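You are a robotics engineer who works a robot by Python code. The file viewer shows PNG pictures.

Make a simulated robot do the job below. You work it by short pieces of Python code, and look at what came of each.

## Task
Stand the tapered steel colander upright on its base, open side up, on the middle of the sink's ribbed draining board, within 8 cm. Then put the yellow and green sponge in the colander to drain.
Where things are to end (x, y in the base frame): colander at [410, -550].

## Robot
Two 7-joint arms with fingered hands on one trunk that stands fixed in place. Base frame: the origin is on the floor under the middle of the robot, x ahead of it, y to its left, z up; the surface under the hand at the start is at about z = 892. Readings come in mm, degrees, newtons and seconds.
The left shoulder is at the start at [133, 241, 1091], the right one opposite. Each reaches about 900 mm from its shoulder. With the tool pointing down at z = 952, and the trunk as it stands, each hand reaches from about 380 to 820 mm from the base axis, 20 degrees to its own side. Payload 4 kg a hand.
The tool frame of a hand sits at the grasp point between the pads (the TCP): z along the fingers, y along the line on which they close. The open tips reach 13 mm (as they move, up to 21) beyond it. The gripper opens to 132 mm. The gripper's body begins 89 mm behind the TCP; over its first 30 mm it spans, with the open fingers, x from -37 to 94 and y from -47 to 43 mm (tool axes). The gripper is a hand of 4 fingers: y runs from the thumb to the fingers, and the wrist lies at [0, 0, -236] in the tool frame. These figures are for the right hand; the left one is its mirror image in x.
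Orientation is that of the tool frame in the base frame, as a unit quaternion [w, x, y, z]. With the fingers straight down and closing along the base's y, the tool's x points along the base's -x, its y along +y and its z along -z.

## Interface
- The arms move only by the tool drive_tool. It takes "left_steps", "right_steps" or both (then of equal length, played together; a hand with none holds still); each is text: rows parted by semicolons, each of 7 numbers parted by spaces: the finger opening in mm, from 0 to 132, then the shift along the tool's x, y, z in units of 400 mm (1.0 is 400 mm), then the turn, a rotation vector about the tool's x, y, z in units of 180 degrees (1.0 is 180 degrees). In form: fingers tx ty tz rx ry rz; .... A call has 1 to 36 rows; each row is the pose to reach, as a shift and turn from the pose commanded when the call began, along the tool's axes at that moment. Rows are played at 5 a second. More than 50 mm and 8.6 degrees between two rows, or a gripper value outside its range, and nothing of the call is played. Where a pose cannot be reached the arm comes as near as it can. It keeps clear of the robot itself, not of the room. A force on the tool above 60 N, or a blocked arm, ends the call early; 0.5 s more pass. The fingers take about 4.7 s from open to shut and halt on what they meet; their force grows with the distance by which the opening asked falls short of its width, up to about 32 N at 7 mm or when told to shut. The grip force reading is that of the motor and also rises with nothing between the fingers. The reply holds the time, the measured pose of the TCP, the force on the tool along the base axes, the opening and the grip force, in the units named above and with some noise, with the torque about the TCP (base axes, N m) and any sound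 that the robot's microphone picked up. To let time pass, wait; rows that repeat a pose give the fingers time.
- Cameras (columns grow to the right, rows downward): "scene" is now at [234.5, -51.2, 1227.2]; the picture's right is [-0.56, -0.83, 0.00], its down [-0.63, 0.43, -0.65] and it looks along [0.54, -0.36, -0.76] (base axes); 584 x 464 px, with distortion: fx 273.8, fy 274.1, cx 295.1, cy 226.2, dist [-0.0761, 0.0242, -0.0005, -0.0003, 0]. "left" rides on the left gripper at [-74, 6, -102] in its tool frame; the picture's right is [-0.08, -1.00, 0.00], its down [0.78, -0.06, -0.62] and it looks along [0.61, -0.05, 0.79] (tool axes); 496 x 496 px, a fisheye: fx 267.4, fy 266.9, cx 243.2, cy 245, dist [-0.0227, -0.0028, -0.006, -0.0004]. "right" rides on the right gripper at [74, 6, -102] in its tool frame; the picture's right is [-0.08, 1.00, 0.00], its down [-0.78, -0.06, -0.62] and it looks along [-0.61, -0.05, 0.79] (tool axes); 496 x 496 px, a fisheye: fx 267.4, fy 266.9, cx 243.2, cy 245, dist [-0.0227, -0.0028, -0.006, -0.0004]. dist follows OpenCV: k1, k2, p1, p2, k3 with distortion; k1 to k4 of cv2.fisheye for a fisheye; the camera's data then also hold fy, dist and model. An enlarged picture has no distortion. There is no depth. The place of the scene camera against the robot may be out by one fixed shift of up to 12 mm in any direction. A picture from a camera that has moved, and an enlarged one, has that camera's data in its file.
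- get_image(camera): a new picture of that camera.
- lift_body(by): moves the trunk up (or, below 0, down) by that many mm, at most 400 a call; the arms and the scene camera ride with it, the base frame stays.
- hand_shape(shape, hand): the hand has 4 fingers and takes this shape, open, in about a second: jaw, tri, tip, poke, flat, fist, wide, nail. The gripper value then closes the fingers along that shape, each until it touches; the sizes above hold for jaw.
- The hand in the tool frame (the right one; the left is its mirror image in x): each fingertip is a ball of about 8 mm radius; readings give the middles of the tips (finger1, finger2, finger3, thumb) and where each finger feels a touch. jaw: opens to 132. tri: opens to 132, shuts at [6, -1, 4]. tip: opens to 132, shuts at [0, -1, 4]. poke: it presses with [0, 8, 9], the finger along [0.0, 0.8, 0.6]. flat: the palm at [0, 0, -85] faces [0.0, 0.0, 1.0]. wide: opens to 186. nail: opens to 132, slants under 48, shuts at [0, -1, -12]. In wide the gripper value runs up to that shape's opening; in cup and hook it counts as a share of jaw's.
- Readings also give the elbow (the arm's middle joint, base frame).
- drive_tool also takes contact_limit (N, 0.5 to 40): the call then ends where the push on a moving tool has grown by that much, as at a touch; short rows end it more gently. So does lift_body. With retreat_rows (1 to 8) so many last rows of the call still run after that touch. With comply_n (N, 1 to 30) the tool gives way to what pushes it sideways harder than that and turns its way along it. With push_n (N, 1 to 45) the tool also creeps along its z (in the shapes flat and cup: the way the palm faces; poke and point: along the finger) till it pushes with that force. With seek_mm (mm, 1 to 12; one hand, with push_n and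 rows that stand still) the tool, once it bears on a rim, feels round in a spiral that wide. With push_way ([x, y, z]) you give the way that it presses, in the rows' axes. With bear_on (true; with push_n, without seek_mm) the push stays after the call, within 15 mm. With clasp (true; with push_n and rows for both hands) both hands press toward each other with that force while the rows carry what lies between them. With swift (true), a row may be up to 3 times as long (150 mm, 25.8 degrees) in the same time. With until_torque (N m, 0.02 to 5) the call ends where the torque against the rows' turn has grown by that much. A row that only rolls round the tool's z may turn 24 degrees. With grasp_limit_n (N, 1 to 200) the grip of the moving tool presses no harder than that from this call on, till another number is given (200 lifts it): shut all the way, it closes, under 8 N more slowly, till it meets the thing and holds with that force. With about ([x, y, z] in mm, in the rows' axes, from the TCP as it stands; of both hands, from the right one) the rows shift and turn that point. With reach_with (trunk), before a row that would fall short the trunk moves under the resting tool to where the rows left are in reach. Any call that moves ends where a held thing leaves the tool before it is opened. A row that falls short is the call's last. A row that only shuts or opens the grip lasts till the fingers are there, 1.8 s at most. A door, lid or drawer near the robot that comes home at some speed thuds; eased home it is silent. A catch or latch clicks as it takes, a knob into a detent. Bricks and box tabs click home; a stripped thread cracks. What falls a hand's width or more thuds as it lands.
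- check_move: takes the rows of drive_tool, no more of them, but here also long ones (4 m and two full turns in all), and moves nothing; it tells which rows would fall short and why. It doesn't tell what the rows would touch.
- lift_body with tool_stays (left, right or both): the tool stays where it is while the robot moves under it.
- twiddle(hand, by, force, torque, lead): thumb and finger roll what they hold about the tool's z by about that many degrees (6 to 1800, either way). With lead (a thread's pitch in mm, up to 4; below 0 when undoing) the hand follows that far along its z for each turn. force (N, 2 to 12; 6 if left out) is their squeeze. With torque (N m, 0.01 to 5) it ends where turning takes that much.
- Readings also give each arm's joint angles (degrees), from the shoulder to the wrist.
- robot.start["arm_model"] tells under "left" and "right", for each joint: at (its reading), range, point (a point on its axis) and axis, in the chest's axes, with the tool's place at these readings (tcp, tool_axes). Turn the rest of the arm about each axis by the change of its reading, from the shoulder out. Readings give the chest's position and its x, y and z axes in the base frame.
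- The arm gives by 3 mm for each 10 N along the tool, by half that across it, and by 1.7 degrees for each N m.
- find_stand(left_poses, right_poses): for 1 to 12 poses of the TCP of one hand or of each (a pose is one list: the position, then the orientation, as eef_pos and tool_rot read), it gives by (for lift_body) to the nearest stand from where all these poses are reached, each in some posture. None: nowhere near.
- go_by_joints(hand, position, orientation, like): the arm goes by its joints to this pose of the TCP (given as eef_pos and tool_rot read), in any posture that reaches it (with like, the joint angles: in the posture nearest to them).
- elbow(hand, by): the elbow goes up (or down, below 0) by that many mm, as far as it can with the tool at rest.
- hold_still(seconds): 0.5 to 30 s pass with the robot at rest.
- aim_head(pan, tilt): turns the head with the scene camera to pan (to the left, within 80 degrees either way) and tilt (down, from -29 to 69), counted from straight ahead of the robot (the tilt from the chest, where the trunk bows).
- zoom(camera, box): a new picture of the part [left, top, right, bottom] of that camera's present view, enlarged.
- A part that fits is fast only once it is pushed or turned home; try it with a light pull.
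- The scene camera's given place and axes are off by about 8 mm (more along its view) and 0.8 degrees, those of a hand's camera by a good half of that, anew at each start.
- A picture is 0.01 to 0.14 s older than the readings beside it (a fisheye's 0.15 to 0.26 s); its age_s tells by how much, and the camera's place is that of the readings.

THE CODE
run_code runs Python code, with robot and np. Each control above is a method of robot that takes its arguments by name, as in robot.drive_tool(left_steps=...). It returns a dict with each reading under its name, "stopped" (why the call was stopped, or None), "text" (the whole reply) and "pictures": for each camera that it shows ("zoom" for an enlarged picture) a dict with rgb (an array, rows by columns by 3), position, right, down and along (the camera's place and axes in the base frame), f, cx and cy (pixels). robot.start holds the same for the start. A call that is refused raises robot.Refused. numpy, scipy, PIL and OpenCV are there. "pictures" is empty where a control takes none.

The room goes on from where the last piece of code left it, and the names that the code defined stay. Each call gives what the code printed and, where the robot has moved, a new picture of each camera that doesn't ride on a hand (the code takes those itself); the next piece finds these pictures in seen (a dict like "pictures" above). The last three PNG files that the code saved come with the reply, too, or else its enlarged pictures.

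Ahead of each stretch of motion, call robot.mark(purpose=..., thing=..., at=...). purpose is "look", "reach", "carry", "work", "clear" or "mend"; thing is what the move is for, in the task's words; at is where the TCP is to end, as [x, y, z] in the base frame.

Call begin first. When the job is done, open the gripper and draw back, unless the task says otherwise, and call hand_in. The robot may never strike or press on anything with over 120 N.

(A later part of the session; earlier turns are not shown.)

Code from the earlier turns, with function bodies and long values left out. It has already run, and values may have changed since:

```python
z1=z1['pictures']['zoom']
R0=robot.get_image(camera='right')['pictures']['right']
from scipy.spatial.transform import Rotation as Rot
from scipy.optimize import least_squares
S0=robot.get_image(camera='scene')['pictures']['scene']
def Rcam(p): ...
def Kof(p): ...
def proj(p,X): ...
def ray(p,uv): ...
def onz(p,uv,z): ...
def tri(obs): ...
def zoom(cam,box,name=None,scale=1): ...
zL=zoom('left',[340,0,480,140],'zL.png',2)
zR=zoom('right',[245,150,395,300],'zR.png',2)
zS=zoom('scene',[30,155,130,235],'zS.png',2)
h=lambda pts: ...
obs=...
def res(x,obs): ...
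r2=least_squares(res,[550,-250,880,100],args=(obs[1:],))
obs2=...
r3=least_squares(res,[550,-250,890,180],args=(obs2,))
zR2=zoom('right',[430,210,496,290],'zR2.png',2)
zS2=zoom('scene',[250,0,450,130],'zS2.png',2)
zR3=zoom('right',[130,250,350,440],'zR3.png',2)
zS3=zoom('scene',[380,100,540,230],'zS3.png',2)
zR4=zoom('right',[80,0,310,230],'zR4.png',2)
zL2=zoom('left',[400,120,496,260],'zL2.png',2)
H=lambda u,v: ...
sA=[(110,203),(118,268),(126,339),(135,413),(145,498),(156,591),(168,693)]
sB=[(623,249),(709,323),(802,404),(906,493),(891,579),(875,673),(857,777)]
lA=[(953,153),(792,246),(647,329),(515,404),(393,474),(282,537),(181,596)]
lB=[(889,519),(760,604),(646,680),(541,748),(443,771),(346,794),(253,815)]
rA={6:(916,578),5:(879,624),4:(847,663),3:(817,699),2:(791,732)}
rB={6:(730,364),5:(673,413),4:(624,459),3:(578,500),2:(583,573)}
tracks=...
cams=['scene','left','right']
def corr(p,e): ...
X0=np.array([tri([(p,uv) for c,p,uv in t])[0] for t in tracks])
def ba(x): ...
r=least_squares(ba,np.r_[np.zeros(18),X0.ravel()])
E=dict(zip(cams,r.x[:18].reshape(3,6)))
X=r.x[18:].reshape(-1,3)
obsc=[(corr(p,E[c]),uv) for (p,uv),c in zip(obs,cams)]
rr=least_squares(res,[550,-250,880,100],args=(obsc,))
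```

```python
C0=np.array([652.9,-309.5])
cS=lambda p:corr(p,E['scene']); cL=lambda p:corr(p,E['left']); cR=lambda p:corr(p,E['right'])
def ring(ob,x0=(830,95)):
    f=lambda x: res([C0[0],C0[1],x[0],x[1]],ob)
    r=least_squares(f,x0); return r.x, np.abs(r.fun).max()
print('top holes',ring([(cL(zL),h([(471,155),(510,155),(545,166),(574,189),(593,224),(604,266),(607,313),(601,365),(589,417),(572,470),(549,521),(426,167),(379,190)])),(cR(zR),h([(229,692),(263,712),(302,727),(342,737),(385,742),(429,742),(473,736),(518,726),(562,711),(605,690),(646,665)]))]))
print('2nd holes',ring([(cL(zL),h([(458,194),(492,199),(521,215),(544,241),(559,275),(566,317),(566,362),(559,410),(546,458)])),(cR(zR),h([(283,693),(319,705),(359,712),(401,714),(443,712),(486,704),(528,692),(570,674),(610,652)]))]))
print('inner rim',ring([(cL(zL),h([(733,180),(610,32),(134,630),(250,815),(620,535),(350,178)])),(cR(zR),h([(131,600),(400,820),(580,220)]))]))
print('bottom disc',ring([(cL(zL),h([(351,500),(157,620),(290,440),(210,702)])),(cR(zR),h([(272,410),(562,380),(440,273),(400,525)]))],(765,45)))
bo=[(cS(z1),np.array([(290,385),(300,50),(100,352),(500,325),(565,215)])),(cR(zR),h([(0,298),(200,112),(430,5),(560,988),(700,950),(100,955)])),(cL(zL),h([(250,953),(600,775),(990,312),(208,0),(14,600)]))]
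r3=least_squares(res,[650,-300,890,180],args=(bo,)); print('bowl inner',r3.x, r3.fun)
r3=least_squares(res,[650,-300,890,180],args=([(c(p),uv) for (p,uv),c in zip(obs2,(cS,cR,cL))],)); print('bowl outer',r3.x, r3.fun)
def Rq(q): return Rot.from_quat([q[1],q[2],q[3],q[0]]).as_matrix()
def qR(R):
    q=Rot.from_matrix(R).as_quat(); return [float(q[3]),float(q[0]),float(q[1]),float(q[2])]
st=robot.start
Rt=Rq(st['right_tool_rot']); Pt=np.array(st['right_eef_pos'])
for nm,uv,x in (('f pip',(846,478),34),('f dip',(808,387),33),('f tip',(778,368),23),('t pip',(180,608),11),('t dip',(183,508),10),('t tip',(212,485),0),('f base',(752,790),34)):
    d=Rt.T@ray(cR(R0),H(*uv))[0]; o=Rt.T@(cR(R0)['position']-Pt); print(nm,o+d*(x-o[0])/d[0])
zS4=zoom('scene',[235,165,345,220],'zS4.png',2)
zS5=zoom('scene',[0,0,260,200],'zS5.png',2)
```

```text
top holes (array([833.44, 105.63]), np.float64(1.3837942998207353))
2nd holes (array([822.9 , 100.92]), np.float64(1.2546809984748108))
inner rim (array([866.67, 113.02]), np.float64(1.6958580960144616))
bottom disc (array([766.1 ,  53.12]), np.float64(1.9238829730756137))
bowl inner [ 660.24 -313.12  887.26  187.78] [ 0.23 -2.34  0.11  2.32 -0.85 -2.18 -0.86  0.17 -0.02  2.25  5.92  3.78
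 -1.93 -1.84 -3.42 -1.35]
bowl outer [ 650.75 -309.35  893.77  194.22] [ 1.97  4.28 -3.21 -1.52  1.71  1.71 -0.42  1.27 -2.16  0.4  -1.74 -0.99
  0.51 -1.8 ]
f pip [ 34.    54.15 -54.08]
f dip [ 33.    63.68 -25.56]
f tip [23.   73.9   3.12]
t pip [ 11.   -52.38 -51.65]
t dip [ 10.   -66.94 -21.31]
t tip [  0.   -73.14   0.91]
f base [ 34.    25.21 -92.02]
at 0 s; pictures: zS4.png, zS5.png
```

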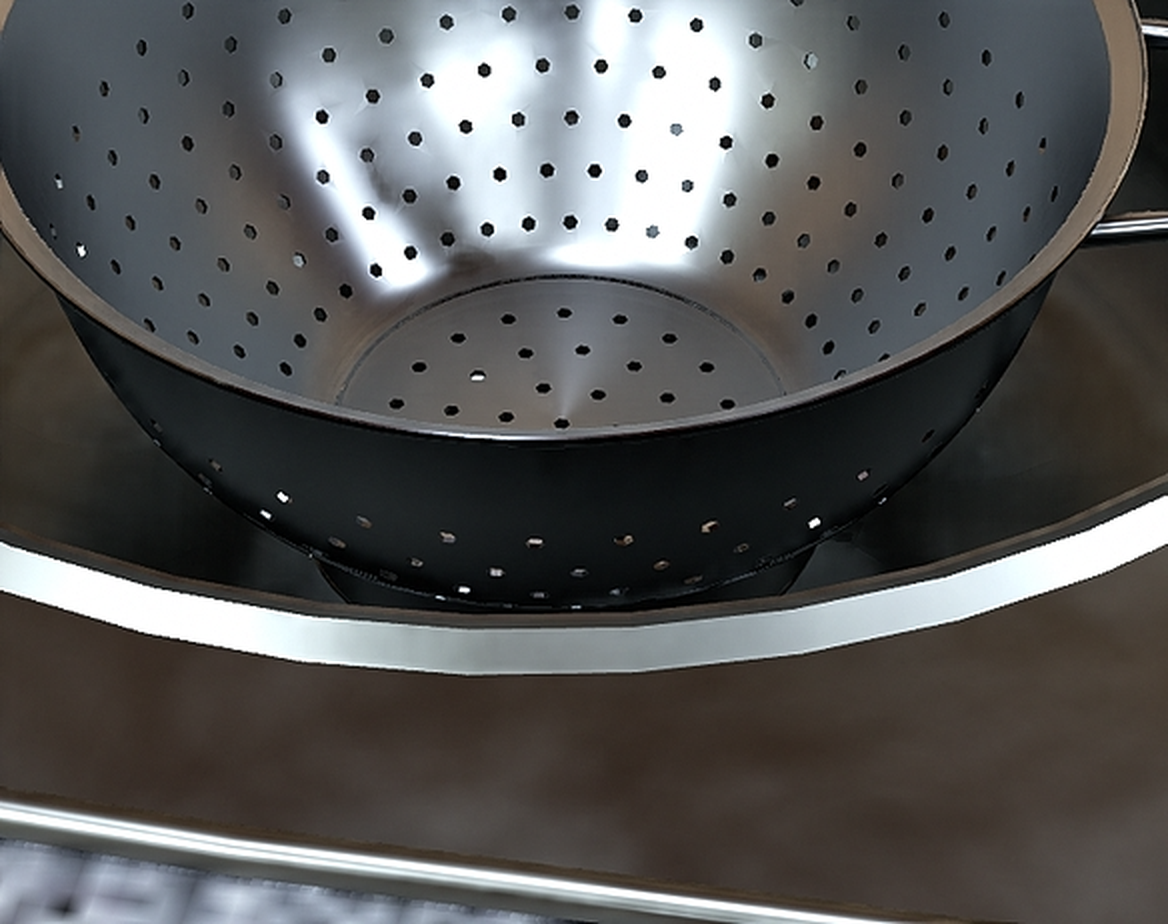

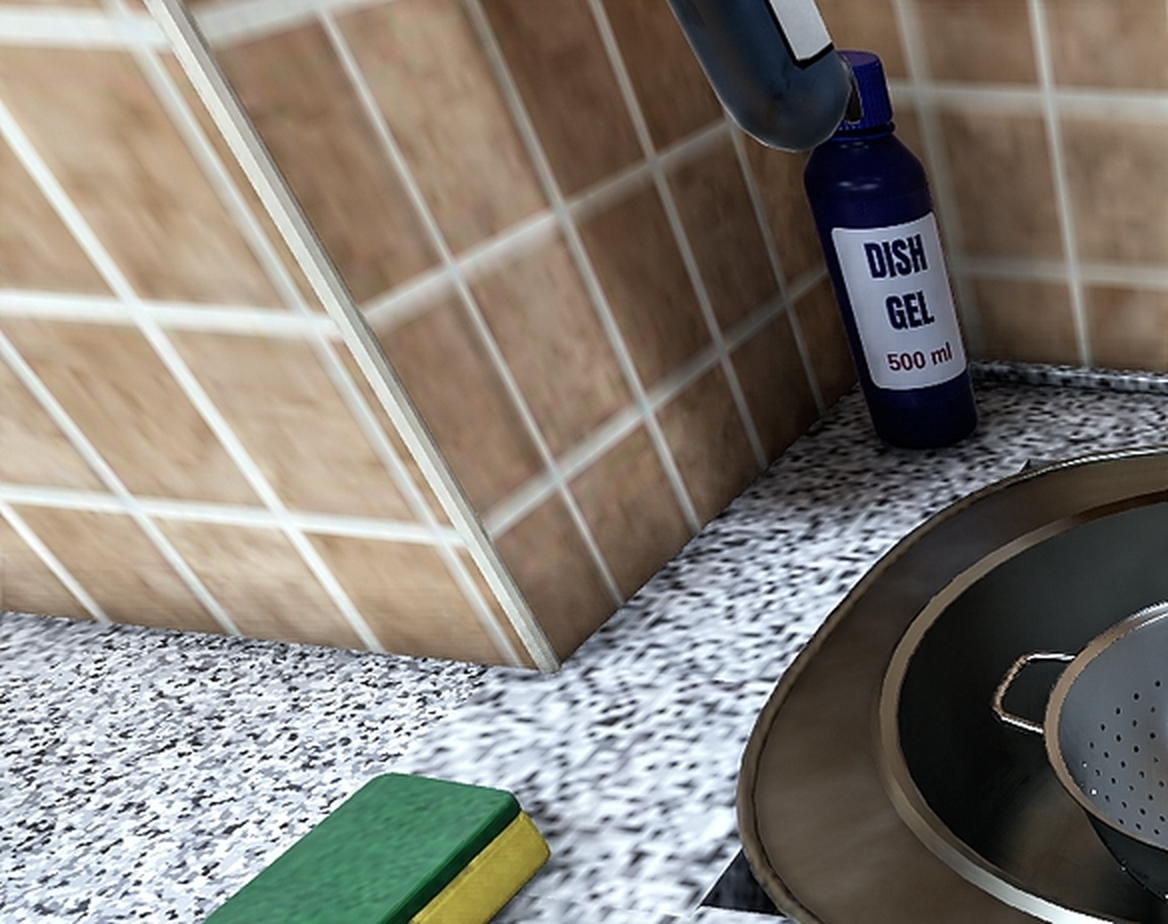

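```python
from scipy.spatial.transform import Slerp, RotationSpline
from scipy.interpolate import CubicSpline, PchipInterpolator
np.set_printoptions(precision=1)
for uv in [(290,385),(200,376),(100,352),(400,370)]:
    P=onz(cS(z1),[uv],890)[0]; d=P[:2]-C0; print(P,np.hypot(*d),np.degrees(np.arctan2(d[1],d[0])))
print('column corner',onz(cS(zS5),h([(550,672)]),890))
ZZ=np.array([0,0,1.])
def uvec(phi): return np.array([np.cos(np.radians(phi)),np.sin(np.radians(phi)),0])
def Rgrip(phi,t,sgn=1):
    u=uvec(phi); t=np.radians(t)
    z=-(u*np.sin(t)+ZZ*np.cos(t)); y=sgn*(-u*np.cos(t)+ZZ*np.sin(t))
    return np.c_[np.cross(y,z),y,z]
def pose(s,hand): return np.array(s[hand+'_eef_pos'],float),Rq(s[hand+'_tool_rot'])
def rows(P0,R0_,seq):
    out=[]
    for g,P,R in seq:
        t=R0_.T@(np.array(P)-P0)/400; rv=Rot.from_matrix(R0_.T@R).as_rotvec()/np.pi
        out.append(' '.join([f'{g:.1f}']+[f'{v:.5f}' for v in np.r_[t,rv]]))
    return '; '.join(out)
def path(keys,vmm=36,vdeg=7,n=None,ease=(True,True)):
    G=np.array([k[0] for k in keys],float);P=np.array([k[1] for k in keys],float);Rs=Rot.from_matrix([k[2] for k in keys])
    dl=[max(np.linalg.norm(P[i+1]-P[i])/vmm,np.degrees((Rs[i].inv()*Rs[i+1]).magnitude())/vdeg,1e-3) for i in range(len(P)-1)]
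    s=np.r_[0,np.cumsum(dl)]
    if n is None: n=int(np.ceil(s[-1]+1.0*sum(ease)))
    v=np.ones(n)
    if ease[0] and n>3: v[0]*=0.33; v[1]*=0.7
    if ease[1] and n>3: v[-1]*=0.33; v[-2]*=0.7
    ss=np.minimum(np.cumsum(v)/v.sum()*s[-1],s[-1])
    fp=PchipInterpolator(s,P); fr=Slerp(s,Rs)
    seq=[(float(np.interp(a,s,G)),fp(a),fr(a).as_matrix()) for a in ss]
    return seq
def steps(P0,R0_,seq):
    Ps=[P0]+[k[1] for k in seq]; Rs=[R0_]+[k[2] for k in seq]
    return len(seq),round(max(np.linalg.norm(np.array(Ps[i+1])-Ps[i]) for i in range(len(seq))),1),round(max(np.degrees(Rot.from_matrix(Rs[i].T@Rs[i+1]).magnitude()) for i in range(len(seq))),1)
P0,Rr0=pose(st,'right')
C3=np.r_[C0,0]
for phi in (170,):
  for sgn in (1,-1):
    u=uvec(phi); Rg=Rgrip(phi,14,sgn)
    keys=[(132,P0,Rr0),(44,C3+u*130+ZZ*940,Rg),(44,C3+u*98+ZZ*818,Rg),(0,C3+u*110+ZZ*900,Rgrip(phi,36,sgn)),(0,C3+u*130+ZZ*1010,Rgrip(phi,36,sgn)),(0,np.array([410,-550,1010])+uvec(140)*98,Rgrip(140,36,sgn)),(0,np.array([410,-550,960])+uvec(140)*98,Rgrip(140,36,sgn))]
    c=robot.check_move(right_steps=rows(P0,Rr0,keys[1:])); print(phi,sgn,c['text'])
print(c.keys())
```

```text
[ 497.6 -213.6  890. ] 182.50888260136458 148.30846529041278
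[ 530.1 -178.1  890. ] 179.8327805860864 133.077265544597
[ 576.7 -142.6  890. ] 183.4823800893184 114.53919682491474
[ 473.6 -267.8  890. ] 184.05599196250347 166.90016294515024
column corner [[860.5 -11.2 890. ]]
170 1 right hand would fall short: row 1, 2, 3, 4, 5, 6 (row 1: the arm would meet the robot's body; short by 271.0 mm and 100.0 degrees; the last pose is in reach with the trunk moved by 200.0 mm; with reach_with the robot looks for a place from which the rows are in reach)
right fingertips at the last pose, as now bent (base frame): [[398.0, -509.0, 999.0], [384.0, -527.0, 999.0], [369.0, -545.0, 999.0], [291.0, -449.0, 912.0]]
170 -1 right hand would fall short: row 1, 2, 3, 4, 5, 6 (row 1: the arm would meet the robot's body; short by 272.0 mm and 81.0 degrees; the last pose is in reach with the trunk moved by 200.0 mm; with reach_with the robot looks for a place from which the rows are in reach)
right fingertips at the last pose, as now bent (base frame): [[277.0, -468.0, 912.0], [292.0, -450.0, 912.0], [307.0, -433.0, 912.0], [384.0, -527.0, 1000.0]]
dict_keys(['stopped', 'text', 'right hand would fall short', 'right fingertips at the last pose, as now bent (base frame)', 'pictures'])
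at 0 s; pictures: scene
```

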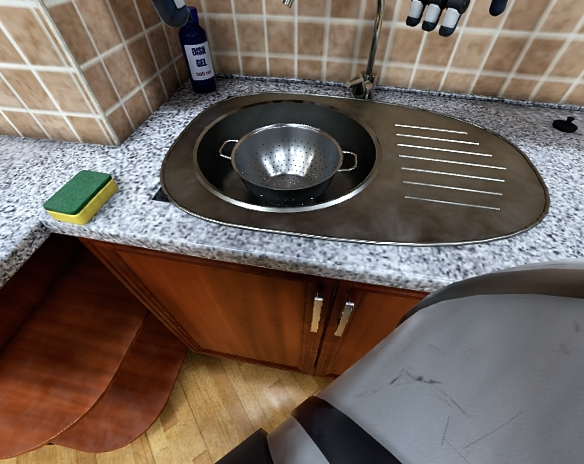

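```python
AM=st['arm_model']
def chest(s): return np.array(s['chest position'],float),np.array(s['chest axes'],float).T
def fk(hand,q,s):
    m=AM[hand]; R=np.eye(3); t=np.zeros(3); pts=[]
    for i in range(7):
        p=np.array(m['point'][i]); a=np.array(m['axis'][i]); a=a/np.linalg.norm(a)
        pts.append(R@p+t)
        Ri=Rot.from_rotvec(a*np.radians(q[i]-m['at'][i])).as_matrix()
        t=t+R@(p-Ri@p); R=R@Ri
    cp,cRm=chest(s)
    return cp+cRm@(R@np.array(m['tcp'])+t), cRm@R@np.array(m['tool_axes']).T, np.array([cp+cRm@p for p in pts])
q0=np.array(st['right_joint angles'])
print(fk('right',q0,st))
def ik(hand,P,R,s,qi,w=0.02):
    lo,hi=np.array(AM[hand]['range']).T
    def f(q):
        p,r,_=fk(hand,q,s)
        return np.r_[p-P,300*Rot.from_matrix(R.T@r).as_rotvec(),w*(q-qi)]
    r=least_squares(f,np.clip(qi,lo+0.1,hi-0.1),bounds=(lo,hi),max_nfev=60)
    return r.x,np.linalg.norm(r.fun[:6])
rng=np.random.default_rng(0)
def allik(hand,P,R,s,n=14):
    lo,hi=np.array(AM[hand]['range']).T; out=[]
    for i in range(n):
        q,e=ik(hand,P,R,s,rng.uniform(lo,hi))
        if e<2: out.append((q,fk(hand,q,s)[2][3]))
    return sorted(out,key=lambda a:a[1][2])
u=uvec(170)
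for q,e in allik('right',C3+u*130+ZZ*940,Rgrip(170,14,1),st): print(q,e)
for d in ([0,0,-50],[0,0,-150],[50,0,-100],[50,50,-100],[0,30,0],[75,160,-200]):
    c=robot.check_move(right_steps=rows(P0,Rr0,[(132,P0+np.array(d),Rr0)])); print(d,c['text'].split('\n')[0])
```

```text
(array([ 447.2, -453.3, 1142.2]), array([[-1.,  0., -0.],
       [ 0.,  1.,  0.],
       [ 0.,  0., -1.]]), array([[ 132.3, -170.5, 1090.8],
       [ 132.3, -241.5, 1090.8],
       [ 180.5, -211.4, 1176.7],
       [ 306.9, -168. , 1378.6],
       [ 362.9, -256.2, 1395.9],
       [ 447.5, -453.5, 1378.6],
       [ 447.4, -453.5, 1323.6]]))
[  81.2   56.4  138.8  127.6   78.1  114.5 -111.2] [ 326.1 -516.1 1015. ]
[120.9  65.7  91.3 127.5 -91.9 -92.3  71.5] [ 297.4 -541.8 1126.6]
[122.1  65.7  89.9 127.5 -91.7 -91.8  71.5] [ 296.7 -541.8 1129.4]
[157.8  59.1  47.8 127.5 -83.8 -73.1  70.8] [ 276.3 -524.4 1224.7]
[ -11.2  128.3 -147.   127.5  -78.9  -62.8   69.1] [ 267.4 -500.5 1273.5]
[ 170.    50.5   31.3  127.6  101.8   61.3 -111.2] [ 266.3 -496.4 1280. ]
[ 170.    50.5   31.2  127.6  101.8   61.3 -111.2] [ 266.4 -496.3 1280.1]
[0, 0, -50] every row is in reach
[0, 0, -150] every row is in reach
[50, 0, -100] every row is in reach
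[50, 50, -100] right hand would fall short: row 1 (row 1: the arm would meet the robot's body; short by 118.0 mm and 0.0 degrees; another posture of the arm reaches the last pose; with reach_with the robot looks for a place from which the rows are in reach)
[0, 30, 0] right hand would fall short: row 1 (row 1: the arm would meet the robot's body; short by 29.0 mm and 0.0 degrees; the last pose is in reach with the trunk moved by -50.0 mm; with reach_with the robot looks for a place from which the rows are in reach)
[75, 160, -200] right hand would fall short: row 1 (row 1: the arm would meet the robot's body; short by 264.0 mm and 0.0 degrees; another posture of the arm reaches the last pose; with reach_with the robot looks for a place from which the rows are in reach)
at 0 s; pictures: scene
```

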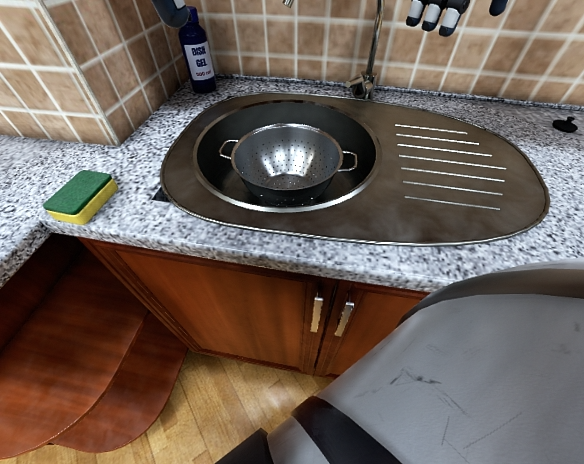

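```python
def PQ(P,R): return [float(v) for v in P]+qR(R)
T=np.array([410,-550,0.])
SP=np.array([703.8,68.8,0])
def Rdown(ydeg):
    y=uvec(ydeg); z=-ZZ; return np.c_[np.cross(y,z),y,z]
for phi,phi2 in ((170,170),(170,140),(175,195),(180,180)):
    u=uvec(phi); sgn=-1
    ps=[PQ(C3+u*130+ZZ*940,Rgrip(phi,14,sgn)),PQ(C3+u*98+ZZ*818,Rgrip(phi,14,sgn)),PQ(C3+u*130+ZZ*1000,Rgrip(phi,36,sgn)),PQ(np.array([510,-410,1000])+uvec((phi+phi2)/2)*98,Rgrip((phi+phi2)/2,36,sgn)),PQ(T+ZZ*1000+uvec(phi2)*98,Rgrip(phi2,36,sgn)),PQ(T+ZZ*960+uvec(phi2)*98,Rgrip(phi2,36,sgn))]
    sp=[PQ(SP+ZZ*912,Rdown(-136)),PQ(T+ZZ*940,Rdown(-180))]
    print(phi,phi2,robot.find_stand(right_poses=ps)['text'],'|',robot.find_stand(right_poses=ps+sp)['text'])
print(robot.find_stand(right_poses=sp)['text'])
print('left',robot.find_stand(left_poses=[PQ(SP+ZZ*912,Rdown(44))])['text'],robot.find_stand(left_poses=[PQ(T+ZZ*945,Rgrip(115,30,-1))])['text'])
u=uvec(170)
for zz,rr_ in ((940,130),(1000,140)):
  for like in ([122,65,90,127,-91,-91,-108],[158,59,48,127,-84,-73,-109]):
    qg,e=ik('right',C3+u*rr_+ZZ*zz,Rgrip(170,14,-1),st,np.array(like,float)); print(qg,e)
    for a in np.linspace(0,1,7):
        p,r_,pts=fk('right',q0+(qg-q0)*a,st); print('  ',p,r_[:,2],'elb',pts[3],'wr',pts[5])
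```

```text
170 170 by: 200.0 | by: None
170 140 by: None | by: None
175 195 by: -100.0 | by: None
180 180 by: -100.0 | by: None
by: None
left by: -100.0 by: None
[ 122.2   65.7   89.8  127.5  -91.7  -91.7 -108.5] 0.00011821524060863936
   [ 447.2 -453.3 1142.2] [-0.  0. -1.] elb [ 306.9 -168.  1378.6] wr [ 447.5 -453.5 1378.6]
   [ 391.3 -399.6  995.6] [-0.6  0.2 -0.8] elb [ 358.2 -242.3 1351. ] wr [ 527.7 -451.6 1181.5]
   [ 334.6 -352.7  927.3] [-0.9  0.1 -0.5] elb [ 390.9 -312.2 1307.3] wr [ 543.1 -377.8 1035.7]
   [ 317.4 -321.1  885.5] [-0.9 -0.2 -0.4] elb [ 401.8 -377.7 1256.8] wr [ 530.3 -284.   981.2]
   [ 349.9 -286.5  854.7] [-0.7 -0.3 -0.7] elb [ 389.8 -438.9 1206.7] wr [ 516.5 -223.4 1009.9]
   [ 428.9 -259.5  863.3] [-0.3 -0.2 -0.9] elb [ 354.5 -494.9 1162.7] wr [ 502.2 -223.9 1085.1]
   [ 524.9 -286.9  940. ] [ 0.2 -0.  -1. ] elb [ 296.7 -541.8 1129.7] wr [ 468.5 -277.  1169.3]
[ 157.8   59.1   47.8  127.5  -83.8  -73.1 -109.2] 4.4567833580560286e-05
   [ 447.2 -453.3 1142.2] [-0.  0. -1.] elb [ 306.9 -168.  1378.6] wr [ 447.5 -453.5 1378.6]
   [ 394.4 -435.3 1032.1] [-0.4  0.2 -0.9] elb [ 328.  -238.3 1374.4] wr [ 494.1 -475.5 1242.5]
   [ 352.4 -411.7  965.9] [-0.7  0.1 -0.7] elb [ 339.4 -306.1 1358.6] wr [ 516.3 -444.3 1133.1]
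   [ 342.6 -391.7  919.5] [-0.8 -0.  -0.6] elb [ 340.3 -369.6 1333.8] wr [ 522.1 -382.9 1073. ]
   [ 373.6 -363.8  884.8] [-0.6 -0.2 -0.8] elb [ 330.3 -428.  1302.4] wr [ 516.6 -320.5 1067.9]
   [ 441.2 -322.5  882. ] [-0.2 -0.2 -1. ] elb [ 309.  -480.1 1265.7] wr [ 500.2 -281.2 1107.1]
   [ 524.9 -286.9  940. ] [ 0.2 -0.  -1. ] elb [ 276.3 -524.4 1224.7] wr [ 468.5 -277.  1169.3]
[ 128.5   64.4   94.   125.7  -83.7  -98.1 -108.7] 0.0013085017036020064
   [ 447.2 -453.3 1142.2] [-0.  0. -1.] elb [ 306.9 -168.  1378.6] wr [ 447.5 -453.5 1378.6]
   [ 397.9 -390.1 1001.1] [-0.6  0.2 -0.8] elb [ 353.6 -240.7 1354.9] wr [ 529.7 -447.3 1188.8]
   [ 345.4 -335.3  940.8] [-0.9  0.1 -0.5] elb [ 383.4 -309.  1316.9] wr [ 550.7 -368.8 1053. ]
   [ 329.7 -301.5  911.9] [-0.9 -0.1 -0.4] elb [ 393.7 -373.2 1272.7] wr [ 542.6 -272.  1010.3]
   [ 361.  -272.1  896. ] [-0.7 -0.3 -0.7] elb [ 383.2 -433.8 1227.9] wr [ 528.1 -211.7 1052. ]
   [ 433.3 -253.5  917.1] [-0.3 -0.2 -0.9] elb [ 351.  -490.  1186.4] wr [ 506.1 -216.3 1138.8]
   [ 515.  -285.2 1000. ] [ 0.2 -0.  -1. ] elb [ 296.9 -538.  1151.6] wr [ 458.7 -275.2 1229.3]
[ 164.    59.1   51.8  125.7  -75.5  -79.8 -112.1] 0.001539414831676487
   [ 447.2 -453.3 1142.2] [-0.  0. -1.] elb [ 306.9 -168.  1378.6] wr [ 447.5 -453.5 1378.6]
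   [ 400.8 -426.2 1037. ] [-0.4  0.2 -0.9] elb [ 323.  -238.  1377.8] wr [ 494.8 -472.8 1248.9]
   [ 363.3 -393.7  977.7] [-0.7  0.2 -0.7] elb [ 329.8 -305.4 1365.9] wr [ 520.6 -438.1 1148.5]
   [ 354.  -368.2  942.3] [-0.7  0.  -0.7] elb [ 327.  -368.6 1345.1] wr [ 529.9 -374.  1100. ]
   [ 381.8 -341.8  922.1] [-0.6 -0.1 -0.8] elb [ 314.6 -426.7 1317.1] wr [ 524.6 -311.  1107.9]
   [ 442.6 -308.9  933.1] [-0.3 -0.1 -1. ] elb [ 292.3 -478.9 1282.6] wr [ 502.4 -274.3 1159.2]
   [ 515.  -285.2 1000. ] [ 0.2 -0.  -1. ] elb [ 260.2 -523.6 1241.7] wr [ 458.7 -275.2 1229.3]
at 0 s; pictures: scene
```

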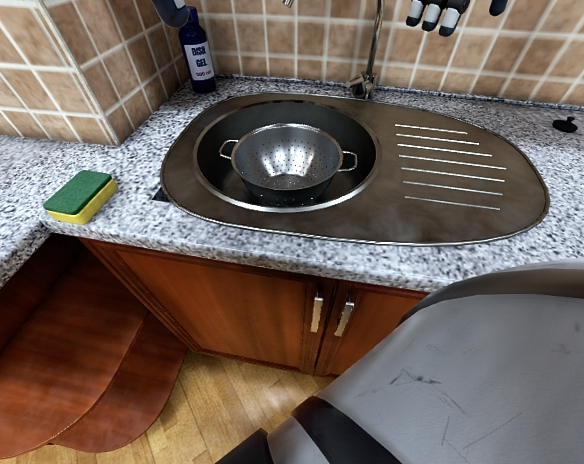

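```python
import time
t0=time.time()
def fs(*ps): return robot.find_stand(right_poses=[PQ(*p) for p in ps])['by']
for cen,z in (((630,-300),1000),((530,-390),1000),((410,-550),1000),((410,-550),960)):
    print(cen,z,[(phi,fs((np.r_[cen,z]+uvec(phi)*98,Rgrip(phi,36,-1)))) for phi in (160,175,190,205,220)])
print(time.time()-t0)
for t in (0,8,15,22,30):
    print('sponge tilt',t,fs((SP+ZZ*912,Rgrip(224,t,-1))))
print(time.time()-t0)
```

```text
(630, -300) 1000 [(160, 0.0), (175, 0.0), (190, 0.0), (205, 0.0), (220, 0.0)]
(530, -390) 1000 [(160, 200.0), (175, 200.0), (190, 0.0), (205, 0.0), (220, 0.0)]
(410, -550) 1000 [(160, -100.0), (175, 0.0), (190, 0.0), (205, 0.0), (220, 0.0)]
(410, -550) 960 [(160, -100.0), (175, 0.0), (190, 0.0), (205, 0.0), (220, 0.0)]
3.342101573944092
sponge tilt 0 None
sponge tilt 8 0.0
sponge tilt 15 0.0
sponge tilt 22 0.0
sponge tilt 30 0.0
4.121045827865601
at 0 s; pictures: scene
```

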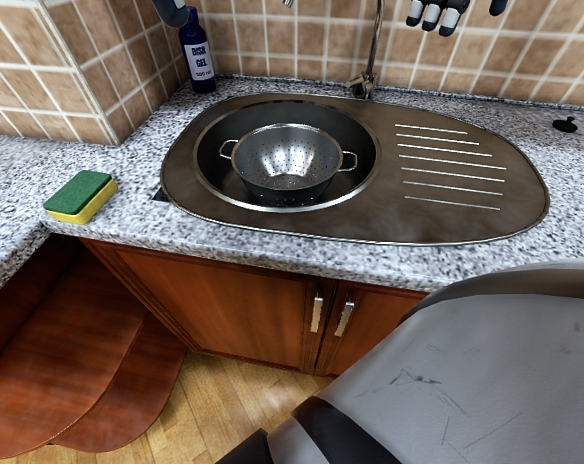

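```python
handpts=np.array([[x,y,z] for x in (-40,40) for y,z in ((-85,13),(82,13),(-47,-138),(47,-138))]+[[94,30,-89],[94,-20,-89]],float)
phi=178; u=uvec(phi)
out=[]
for (rr_,zz,t) in ((130,970,14),(130,1000,8),(130,1000,14),(140,1040,8),(150,1040,14),(125,1020,0)):
  for like in ([140,65,70,127,-88,-82,-108],[158,59,48,127,-84,-73,-109],[170,45,25,127,-70,-60,-109]):
    Pg=C3+u*rr_+ZZ*zz
    qg,e=ik('right',Pg,Rgrip(phi,t,-1),st,np.array(like,float))
    dev=0;zmin=1e9;hz=1e9
    for a in np.linspace(0,1,21):
        p,r_,pts=fk('right',q0+(qg-q0)*a,st)
        d=(Pg-P0)/np.linalg.norm(Pg-P0); dev=max(dev,np.linalg.norm(np.cross(p-P0,d))); zmin=min(zmin,p[2]); hz=min(hz,(p+handpts@r_.T)[:,2].min())
    print(rr_,zz,t,qg,round(e,1),'dev',round(dev),'dip',round(zz-zmin),'handz',round(hz),'elb',pts[3])
```

```text
130 970 14 [ 142.8   68.1   71.6  125.7  -84.1  -86.4 -121.8] 0.0 dev 196 dip 88 handz 809 elb [ 266.3 -549.  1169.5]
130 970 14 [ 161.4   63.7   49.4  125.7  -79.9  -77.1 -123.1] 0.0 dev 182 dip 73 handz 833 elb [ 253.1 -539.  1215.8]
130 970 14 [ 170.    59.5   38.3  125.7  -76.8  -70.9 -124.4] 0.0 dev 175 dip 64 handz 848 elb [ 245.3 -527.5 1246.3]
130 1000 8 [ 144.3   64.3   73.8  118.5  -75.8  -92.3 -125.2] 0.0 dev 181 dip 89 handz 832 elb [ 280.2 -538.  1185.4]
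130 1000 8 [ 161.4   60.2   52.5  118.5  -70.7  -83.1 -128. ] 0.0 dev 165 dip 75 handz 856 elb [ 263.6 -527.2 1231.7]
130 1000 8 [ 170.    55.9   41.   118.5  -66.9  -76.9 -130.4] 0.0 dev 155 dip 65 handz 871 elb [ 253.4 -514.5 1262.7]
130 1000 14 [ 145.4   67.    73.8  123.6  -80.5  -89.5 -122.8] 0.0 dev 194 dip 97 handz 826 elb [ 266.7 -546.1 1179.6]
130 1000 14 [ 163.7   63.    51.7  123.6  -76.1  -80.4 -124.7] 0.0 dev 178 dip 82 handz 851 elb [ 249.7 -536.5 1224.7]
130 1000 14 [ 170.    60.3   43.6  123.6  -73.9  -76.2 -125.8] 0.0 dev 173 dip 76 handz 861 elb [ 242.6 -529.1 1245.2]
140 1040 8 [ 147.9   63.6   76.4  116.9  -71.6  -97.  -125.3] 0.0 dev 177 dip 103 handz 855 elb [ 276.1 -535.6 1198.2]
140 1040 8 [ 165.1   59.9   55.1  116.9  -66.6  -88.1 -128.7] 0.0 dev 160 dip 88 handz 879 elb [ 254.7 -525.8 1242.2]
140 1040 8 [ 170.    57.9   48.6  116.9  -64.6  -84.9 -130.1] 0.0 dev 155 dip 83 handz 887 elb [ 247.5 -519.9 1258. ]
150 1040 14 [ 149.7   67.3   77.   123.7  -75.2  -94.7 -122.3] 0.0 dev 184 dip 108 handz 852 elb [ 257.9 -546.5 1190.3]
150 1040 14 [ 168.4   63.8   54.7  123.7  -71.1  -86.  -124.9] 0.0 dev 170 dip 93 handz 875 elb [ 235.8 -538.3 1231.8]
150 1040 14 [ 170.    63.2   52.7  123.7  -70.6  -85.1 -125.2] 0.0 dev 168 dip 91 handz 878 elb [ 233.6 -537.  1236.3]
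125 1020 0 [ 143.5   59.3   74.9  108.9  -68.8  -98.6 -129. ] 0.0 dev 166 dip 89 handz 850 elb [ 302.  -521.5 1198.3]
125 1020 0 [ 158.7   55.4   54.9  108.9  -62.8  -89.7 -133. ] 0.0 dev 148 dip 74 handz 872 elb [ 284.7 -509.8 1244.2]
125 1020 0 [ 170.    48.8   38.3  108.9  -55.8  -80.9 -138.3] 0.0 dev 132 dip 60 handz 896 elb [ 269.2 -487.3 1289.7]
at 0 s; pictures: none, as the robot has not moved
```

```python
for Pg,t,ph in (((525,-305,1060),0,178),((525,-305,1100),0,178),((530,-320,1060),-8,178),((530,-330,1080),-10,190),((520,-360,1100),-8,200),((530,-310,1040),-10,180)):
  for like in ([170,40,20,110,-50,-70,-135],[165,50,45,110,-55,-85,-135]):
    Pg=np.array(Pg,float)
    qg,e=ik('right',Pg,Rgrip(ph,t,-1),st,np.array(like,float))
    dev=0;zmin=1e9;hz=1e9
    for a in np.linspace(0,1,21):
        p,r_,pts=fk('right',q0+(qg-q0)*a,st)
        d=(Pg-P0)/np.linalg.norm(Pg-P0); dev=max(dev,np.linalg.norm(np.cross(p-P0,d))); zmin=min(zmin,p[2]); hz=min(hz,(p+handpts@r_.T)[:,2].min())
    print(Pg,t,qg,round(e,1),'dev',round(dev),'dip',round(Pg[2]-zmin),'handz',round(hz),'elb',pts[3],'wr',pts[5])
```

```text
[ 525. -305. 1060.] 0 [ 170.    49.8   44.6  105.7  -54.6  -88.2 -138. ] 0.0 dev 134 dip 79 handz 912 elb [ 266.1 -489.8 1288.7] wr [ 525.  -305.  1296.4]
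[ 525. -305. 1060.] 0 [ 169.    50.4   46.1  105.7  -55.3  -89.  -137.4] 0.0 dev 136 dip 81 handz 910 elb [ 267.9 -492.1 1284.6] wr [ 525.  -305.  1296.4]
[ 525. -305. 1100.] 0 [ 170.    49.1   49.5  100.9  -53.   -94.5 -138.6] 0.0 dev 137 dip 101 handz 929 elb [ 266.6 -485.7 1293.5] wr [ 525.  -305.  1336.4]
[ 525. -305. 1100.] 0 [ 170.    49.1   49.5  100.9  -53.   -94.5 -138.6] 0.0 dev 137 dip 101 handz 929 elb [ 266.6 -485.7 1293.5] wr [ 525.  -305.  1336.4]
[ 530. -320. 1060.] -8 [ 170.    43.7   36.8   97.1  -46.7  -90.8 -146.9] 0.0 dev 111 dip 63 handz 931 elb [ 279.6 -465.3 1307.5] wr [ 562.9 -321.1 1294.1]
[ 530. -320. 1060.] -8 [ 164.8   47.8   45.8   97.1  -51.2  -95.3 -143.1] 0.0 dev 122 dip 72 handz 917 elb [ 288.  -481.  1283.5] wr [ 562.9 -321.1 1294.1]
[ 530. -330. 1080.] -10 [ 170.    42.1   37.5   93.3  -46.3  -95.9 -160.6] 0.0 dev 109 dip 68 handz 944 elb [ 282.3 -458.  1312.9] wr [ 570.4 -322.8 1312.8]
[ 530. -330. 1080.] -10 [ 164.1   46.7   47.9   93.3  -51.5 -100.9 -156.2] 0.0 dev 122 dip 79 handz 928 elb [ 292.6 -475.7 1286.2] wr [ 570.4 -322.8 1312.8]
[ 520. -360. 1100.] -8 [ 170.    49.1   44.4   93.8  -52.9 -102.5 -169.3] 0.0 dev 122 dip 84 handz 945 elb [ 267.6 -487.1 1291.1] wr [ 550.9 -348.7 1334. ]
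[ 520. -360. 1100.] -8 [ 167.5   50.7   48.5   93.8  -54.7 -104.4 -167.8] 0.0 dev 127 dip 88 handz 939 elb [ 272.  -492.4 1281.2] wr [ 550.9 -348.7 1334.1]
[ 530. -310. 1040.] -10 [ 170.    39.5   31.7   97.9  -43.1  -86.6 -150.7] 0.0 dev 102 dip 49 handz 928 elb [ 287.8 -447.3 1319.2] wr [ 571.  -310.  1272.8]
[ 530. -310. 1040.] -10 [ 162.1   46.6   45.8   97.9  -51.   -93.8 -144. ] 0.0 dev 119 dip 63 handz 905 elb [ 299.7 -476.  1279.7] wr [ 571.  -310.  1272.8]
at 0 s; pictures: none, as the robot has not moved
```

```python
phi=178; u=uvec(phi); Rg=Rgrip(phi,14,-1)
tail=[(44,C3+u*130+ZZ*930,Rg),(44,C3+u*98+ZZ*818,Rg),(0,C3+u*110+ZZ*900,Rgrip(phi,36,-1)),(0,C3+u*125+ZZ*1000,Rgrip(185,36,-1))]
for mids in ([((500,-440,1020),240,-10),((535,-340,960),190,-10)],
             [((490,-450,1040),250,0),((530,-400,980),215,-12),((535,-320,930),185,-5)],
             [((500,-450,1040),270,0),((520,-400,960),230,0),((530,-320,930),190,0)],
             [((490,-430,1060),235,-15),((530,-350,990),195,-18),((535,-310,930),180,-5)]):
    keys=[(100,np.array(p,float),Rgrip(ph,t,-1)) for p,ph,t in mids]+tail
    c=robot.check_move(right_steps=rows(P0,Rr0,keys)); print(c['text'].split('\n')[0])
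```

```text
right hand would fall short: row 1, 2, 3, 4, 5, 6 (row 1: joint 1, 7 at its end (1 is at the shoulder); short by 116.0 mm and 131.0 degrees; another posture of the arm reaches the last pose; with reach_with the robot looks for a place from which the rows are in reach)
right hand would fall short: row 1, 2, 3, 4, 5, 6, 7 (row 1: joint 1, 7 at its end (1 is at the shoulder); short by 100.0 mm and 144.0 degrees; another posture of the arm reaches the last pose; with reach_with the robot looks for a place from which the rows are in reach)
right hand would fall short: row 1, 2, 3, 4, 5, 6, 7 (row 1: joint 1, 7 at its end (1 is at the shoulder); short by 104.0 mm and 163.0 degrees; another posture of the arm reaches the last pose; with reach_with the robot looks for a place from which the rows are in reach)
right hand would fall short: row 1, 2, 3, 4, 5, 6, 7 (row 1: joint 1, 7 at its end (1 is at the shoulder); short by 82.0 mm and 126.0 degrees; another posture of the arm reaches the last pose; with reach_with the robot looks for a place from which the rows are in reach)
at 0 s; pictures: scene
```

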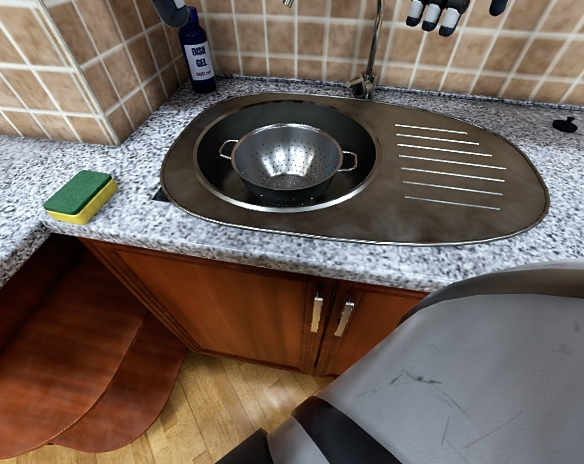

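```python
def Rlean(yaw,t,dirphi=180): # tool y at yaw, wrist leaning toward dirphi by t
    ax=np.cross(ZZ,uvec(dirphi)); return Rot.from_rotvec(ax*np.radians(t)).as_matrix()@Rdown(yaw)
for mids in ([((500,-440,1020),90,-10),((535,-340,960),120,-10)],
             [((490,-450,1040),90,0),((530,-400,980),95,-12),((535,-320,930),130,-5)],
             [((500,-450,1040),90,0),((520,-400,960),100,0),((530,-320,930),140,0)],
             [((490,-440,1060),90,-15),((530,-350,990),110,-18),((535,-310,930),150,-5)]):
    keys=[(100,np.array(p,float),Rlean(ph,t)) for p,ph,t in mids]+tail
    c=robot.check_move(right_steps=rows(P0,Rr0,keys)); print(c['text'].split('\n')[0])
```

```text
right hand would fall short: row 3, 4 (row 3: joint 1, 7 at its end (1 is at the shoulder); short by 31.0 mm and 41.0 degrees; another posture of the arm reaches the last pose; with reach_with the robot looks for a place from which the rows are in reach)
right hand would fall short: row 4, 5 (row 4: joint 1, 7 at its end (1 is at the shoulder); short by 15.0 mm and 39.0 degrees; another posture of the arm reaches the last pose; with reach_with the robot looks for a place from which the rows are in reach)
right hand would fall short: row 4, 5 (row 4: joint 1, 7 at its end (1 is at the shoulder); short by 17.0 mm and 40.0 degrees; another posture of the arm reaches the last pose; with reach_with the robot looks for a place from which the rows are in reach)
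right hand would fall short: row 4, 5 (row 4: joint 1, 7 at its end (1 is at the shoulder); short by 13.0 mm and 32.0 degrees; another posture of the arm reaches the last pose; with reach_with the robot looks for a place from which the rows are in reach)
at 0 s; pictures: scene
```

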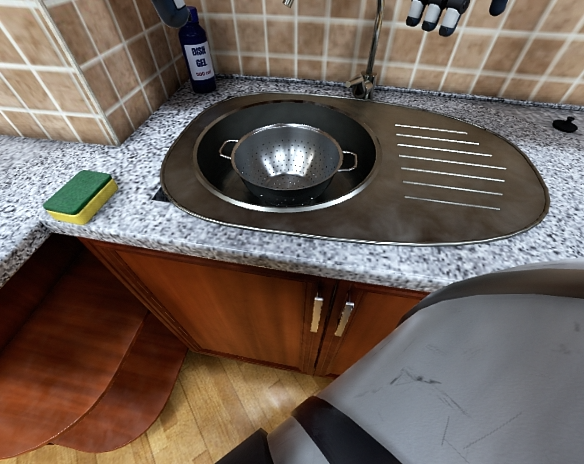

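```python
phi=182; u=uvec(phi); Rg=Rgrip(phi,14,1)
tail=[(44,C3+u*130+ZZ*930,Rg),(44,C3+u*98+ZZ*818,Rg),(0,C3+u*110+ZZ*900,Rgrip(phi,36,1)),(0,C3+u*125+ZZ*1000,Rgrip(190,36,1)),(0,np.array([530,-390,1000])+uvec(205)*98,Rgrip(205,36,1)),(0,T+ZZ*1000+uvec(205)*98,Rgrip(205,36,1)),(0,T+ZZ*955+uvec(205)*98,Rgrip(205,36,1))]
for mids in ([((500,-440,1020),55,-10),((535,-340,960),20,-5)],
             [((490,-450,1040),60,0),((525,-390,980),30,0)],
             [((500,-450,1040),60,0),((520,-400,960),30,5)],
             [((490,-440,1060),60,-10),((530,-350,990),25,-10)],
             [((490,-440,1050),60,-4),((525,-370,980),25,0)]):
    keys=[(100,np.array(p,float),Rlean(ph,t)) for p,ph,t in mids]+tail
    c=robot.check_move(right_steps=rows(P0,Rr0,keys)); print(c['text'].split('\n')[0])
```

```text
right hand would fall short: row 2, 3, 7, 8, 9 (row 2: the arm would meet the robot's body; short by 119.0 mm and 34.0 degrees; another posture of the arm reaches the last pose; with reach_with the robot looks for a place from which the rows are in reach)
right hand would fall short: row 2, 3, 7, 8, 9 (row 2: the arm would meet the robot's body; short by 89.0 mm and 29.0 degrees; another posture of the arm reaches the last pose; with reach_with the robot looks for a place from which the rows are in reach)
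right hand would fall short: row 2, 3, 7, 8, 9 (row 2: the arm would meet the robot's body; short by 95.0 mm and 30.0 degrees; another posture of the arm reaches the last pose; with reach_with the robot looks for a place from which the rows are in reach)
right hand would fall short: row 2, 3, 7, 8, 9 (row 2: the arm would meet the robot's body; short by 119.0 mm and 34.0 degrees; another posture of the arm reaches the last pose; with reach_with the robot looks for a place from which the rows are in reach)
right hand would fall short: row 2, 3, 7, 8, 9 (row 2: the arm would meet the robot's body; short by 84.0 mm and 28.0 degrees; another posture of the arm reaches the last pose; with reach_with the robot looks for a place from which the rows are in reach)
at 0 s; pictures: scene
```

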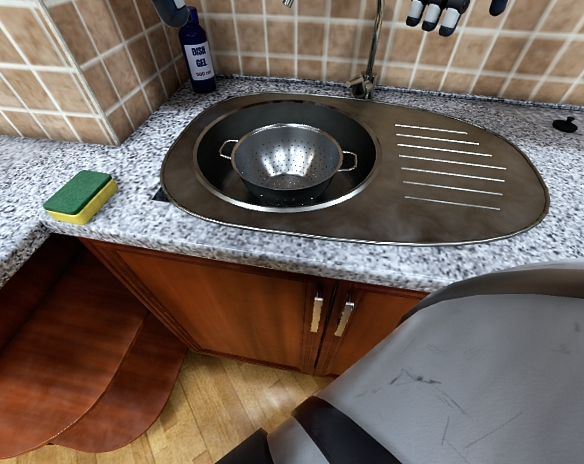

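```python
def track(seq,q,s,hand='right',every=3):
    for i,(g,P,R) in enumerate(seq):
        q,e=ik(hand,P,R,s,q)
        if i%every==0 or i==len(seq)-1 or e>2:
            pts=fk(hand,q,s)[2]; print(i,np.array(P),q,round(e,1),'elb',pts[3],'wr',pts[5])
    return q
sgn=-1
phi=182; u=uvec(phi); Rg=Rgrip(phi,14,sgn)
keys=[(132,np.array([525,-315,1080.]),Rgrip(phi,-5,sgn)),(44,C3+u*130+ZZ*930,Rg),(44,C3+u*98+ZZ*818,Rg),(0,C3+u*110+ZZ*900,Rgrip(phi,36,sgn)),(0,C3+u*125+ZZ*990,Rgrip(190,36,sgn)),(0,np.array([530,-390,990])+uvec(205)*98,Rgrip(205,36,sgn)),(0,T+ZZ*990+uvec(205)*98,Rgrip(205,36,sgn)),(0,T+ZZ*955+uvec(205)*98,Rgrip(205,36,sgn))]
sq=path(keys)
track(sq,np.array([170,45,42,97,-50,-94,-147.]),st); print()
track(sq,np.array([140,58,80,97,-70,-110,-130.]),st)
```

```text
0 [ 524.6 -314.9 1068.1] [ 170.    48.2   43.1  101.5  -51.8  -91.5 -145.5] 0.0 elb [ 269.7 -483.5 1294. ] wr [ 539.1 -314.4 1304. ]
3 [ 523.  -314.4  972.1] [ 169.1   58.2   37.9  120.5  -70.6  -73.6 -134.3] 0.0 elb [ 250.8 -523.4 1249.6] wr [ 487.7 -315.5 1205.8]
6 [ 541.1 -313.3  853.5] [ 155.2   58.6   32.3  125.   -92.5  -56.6 -123.3] 0.0 elb [ 283.8 -526.1 1212.3] wr [ 484.  -315.3 1082.9]
9 [ 551.2 -313.1  844.3] [ 153.6   63.3   31.3  130.7 -111.3  -53.3 -112.3] 0.0 elb [ 270.4 -540.9 1190.8] wr [ 453.8 -316.4 1059.6]
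12 [ 536.7 -313.5  955.5] [ 170.    78.2   37.1  139.7 -107.1  -65.2 -122.8] 0.0 elb [ 196.3 -573.6 1156.4] wr [ 398.5 -328.2 1146.7]
15 [ 498.7 -346.9  990. ] [ 170.    96.    52.1  139.1  -93.8  -77.7 -149.8] 0.0 elb [ 143.1 -585.3 1071.5] wr [ 365.4 -385.8 1181.2]
17 [ 449.9 -419.3  990. ] [ 170.   112.2   63.6  135.6  -86.2  -91.6 -172. ] 12.6 elb [  93.9 -569.5  992.8] wr [ 323.4 -462.3 1185.3]
18 [ 427.1 -450.3  990. ] [ 170.   114.5   68.4  135.7  -84.3  -97.2 -172. ] 38.1 elb [  86.  -565.5  983.3] wr [ 304.8 -472.3 1194.6]
19 [ 400.2 -486.2  990. ] [ 170.   117.    74.   135.   -82.2 -103.5 -172. ] 61.8 elb [  77.1 -560.5  973. ] wr [ 282.1 -487.5 1205.1]
20 [ 372.1 -523.7  990. ] [ 170.   118.8   79.9  133.3  -79.7 -109.9 -172. ] 86.7 elb [  69.9 -556.6  966.3] wr [ 258.7 -505.1 1217.2]
21 [ 346.9 -557.2  990. ] [ 170.   119.9   84.7  131.1  -77.5 -115.  -172. ] 109.2 elb [  65.  -554.2  962.7] wr [ 238.3 -521.8 1227.7]
22 [ 328.6 -581.5  990. ] [ 169.   120.8   86.7  130.1  -77.8 -115.  -172. ] 127.4 elb [  59.4 -551.9  960.2] wr [ 230.4 -530.5 1227.7]
23 [ 321.2 -591.4  990. ] [ 167.1  121.    88.7  129.6  -77.5 -115.  -172. ] 135.2 elb [  53.8 -551.4  962.4] wr [ 226.  -534.  1229.5]
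24 [ 321.2 -591.4  970.1] [ 168.1  122.6   86.   131.1  -79.6 -115.  -172. ] 141.0 elb [  52.7 -546.9  952.7] wr [ 230.4 -530.  1216.1]
25 [ 321.2 -591.4  955. ] [ 168.7  123.8   84.   132.2  -81.2 -115.  -172. ] 145.6 elb [  51.8 -543.4  945.7] wr [ 233.9 -526.9 1206.1]

0 [ 524.6 -314.9 1068.1] [ 141.4   57.1   83.5  101.5  -65.5 -109.2 -134.5] 0.0 elb [ 312.6 -513.3 1201.9] wr [ 539.  -314.4 1304. ]
3 [ 523.  -314.4  972.1] [ 135.    67.8   80.4  120.5  -80.8  -92.2 -129.6] 0.0 elb [ 276.1 -547.8 1155.6] wr [ 487.7 -315.5 1205.8]
6 [ 541.1 -313.3  853.5] [ 122.8   69.8   72.6  125.  -100.   -75.3 -125.5] 0.0 elb [ 275.9 -553.6 1117. ] wr [ 484.  -315.3 1082.9]
9 [ 551.2 -313.1  844.3] [ 120.    73.5   71.5  130.7 -114.   -68.8 -119.7] 0.0 elb [ 257.1 -562.3 1105.4] wr [ 453.8 -316.4 1059.6]
12 [ 536.7 -313.5  955.5] [ 130.2   82.4   80.1  139.7 -108.4  -73.  -125.5] 0.0 elb [ 204.  -577.8 1113.1] wr [ 398.5 -328.2 1146.7]
15 [ 498.7 -346.9  990. ] [ 135.4   94.7   84.9  139.1  -92.8  -74.1 -149.6] 0.0 elb [ 135.7 -586.  1089.4] wr [ 365.4 -385.8 1181.2]
17 [ 449.9 -419.3  990. ] [ 170.   112.2   63.6  135.6  -86.2  -91.6 -172. ] 12.6 elb [  93.9 -569.5  992.8] wr [ 323.4 -462.3 1185.3]
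18 [ 427.1 -450.3  990. ] [ 170.   114.5   68.4  135.7  -84.3  -97.2 -172. ] 38.1 elb [  86.  -565.5  983.3] wr [ 304.8 -472.3 1194.6]
19 [ 400.2 -486.2  990. ] [ 170.   117.    74.   135.   -82.2 -103.5 -172. ] 61.8 elb [  77.1 -560.5  973. ] wr [ 282.1 -487.5 1205.1]
20 [ 372.1 -523.7  990. ] [ 170.   118.8   79.9  133.3  -79.7 -109.9 -172. ] 86.7 elb [  69.9 -556.6  966.3] wr [ 258.7 -505.1 1217.2]
21 [ 346.9 -557.2  990. ] [ 170.   119.9   84.7  131.1  -77.5 -115.  -172. ] 109.2 elb [  65.  -554.2  962.7] wr [ 238.3 -521.8 1227.7]
22 [ 328.6 -581.5  990. ] [ 169.   120.8   86.7  130.1  -77.8 -115.  -172. ] 127.4 elb [  59.4 -551.9  960.2] wr [ 230.4 -530.5 1227.7]
23 [ 321.2 -591.4  990. ] [ 167.1  121.    88.7  129.6  -77.5 -115.  -172. ] 135.2 elb [  53.8 -551.4  962.4] wr [ 226.  -534.  1229.5]
24 [ 321.2 -591.4  970.1] [ 168.1  122.6   86.   131.1  -79.6 -115.  -172. ] 141.0 elb [  52.7 -546.9  952.7] wr [ 230.4 -530.  1216.1]
25 [ 321.2 -591.4  955. ] [ 168.7  123.8   84.   132.2  -81.2 -115.  -172. ] 145.6 elb [  51.8 -543.4  945.7] wr [ 233.9 -526.9 1206.1]
at 0 s; pictures: none, as the robot has not moved
```

```python
sh=np.array([132.3,-241.5,1090.8])
def probe(ang,d):
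    z=np.array([np.cos(np.radians(ang))*0.9,-0.436,np.sin(np.radians(ang))*0.9]); z/=np.linalg.norm(z)
    x=np.cross([0,1,0],z); x/=np.linalg.norm(x); R=np.c_[x,np.cross(z,x),z]
    return fs((sh+z*(d+236),R)), sh+z*d
t0=time.time()
for ang in (0,45,90,135,180):
    print(ang,[(d,probe(ang,d)[0]) for d in range(640,960,20)])
print(time.time()-t0)
```

```text
0 [(640, -100.0), (660, -100.0), (680, -100.0), (700, None), (720, None), (740, None), (760, None), (780, None), (800, None), (820, None), (840, None), (860, None), (880, None), (900, None), (920, None), (940, None)]
45 [(640, 200.0), (660, 200.0), (680, None), (700, None), (720, None), (740, None), (760, None), (780, None), (800, None), (820, None), (840, None), (860, None), (880, None), (900, None), (920, None), (940, None)]
90 [(640, 200.0), (660, 200.0), (680, 200.0), (700, 200.0), (720, 200.0), (740, 200.0), (760, 200.0), (780, 200.0), (800, 200.0), (820, None), (840, None), (860, None), (880, None), (900, None), (920, None), (940, None)]
135 [(640, 200.0), (660, 200.0), (680, 200.0), (700, 200.0), (720, 200.0), (740, 200.0), (760, 200.0), (780, 200.0), (800, 200.0), (820, None), (840, None), (860, None), (880, None), (900, None), (920, None), (940, None)]
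180 [(640, 100.0), (660, 100.0), (680, None), (700, None), (720, None), (740, None), (760, None), (780, None), (800, None), (820, None), (840, None), (860, None), (880, None), (900, None), (920, None), (940, None)]
12.657459020614624
at 0 s; pictures: scene
```

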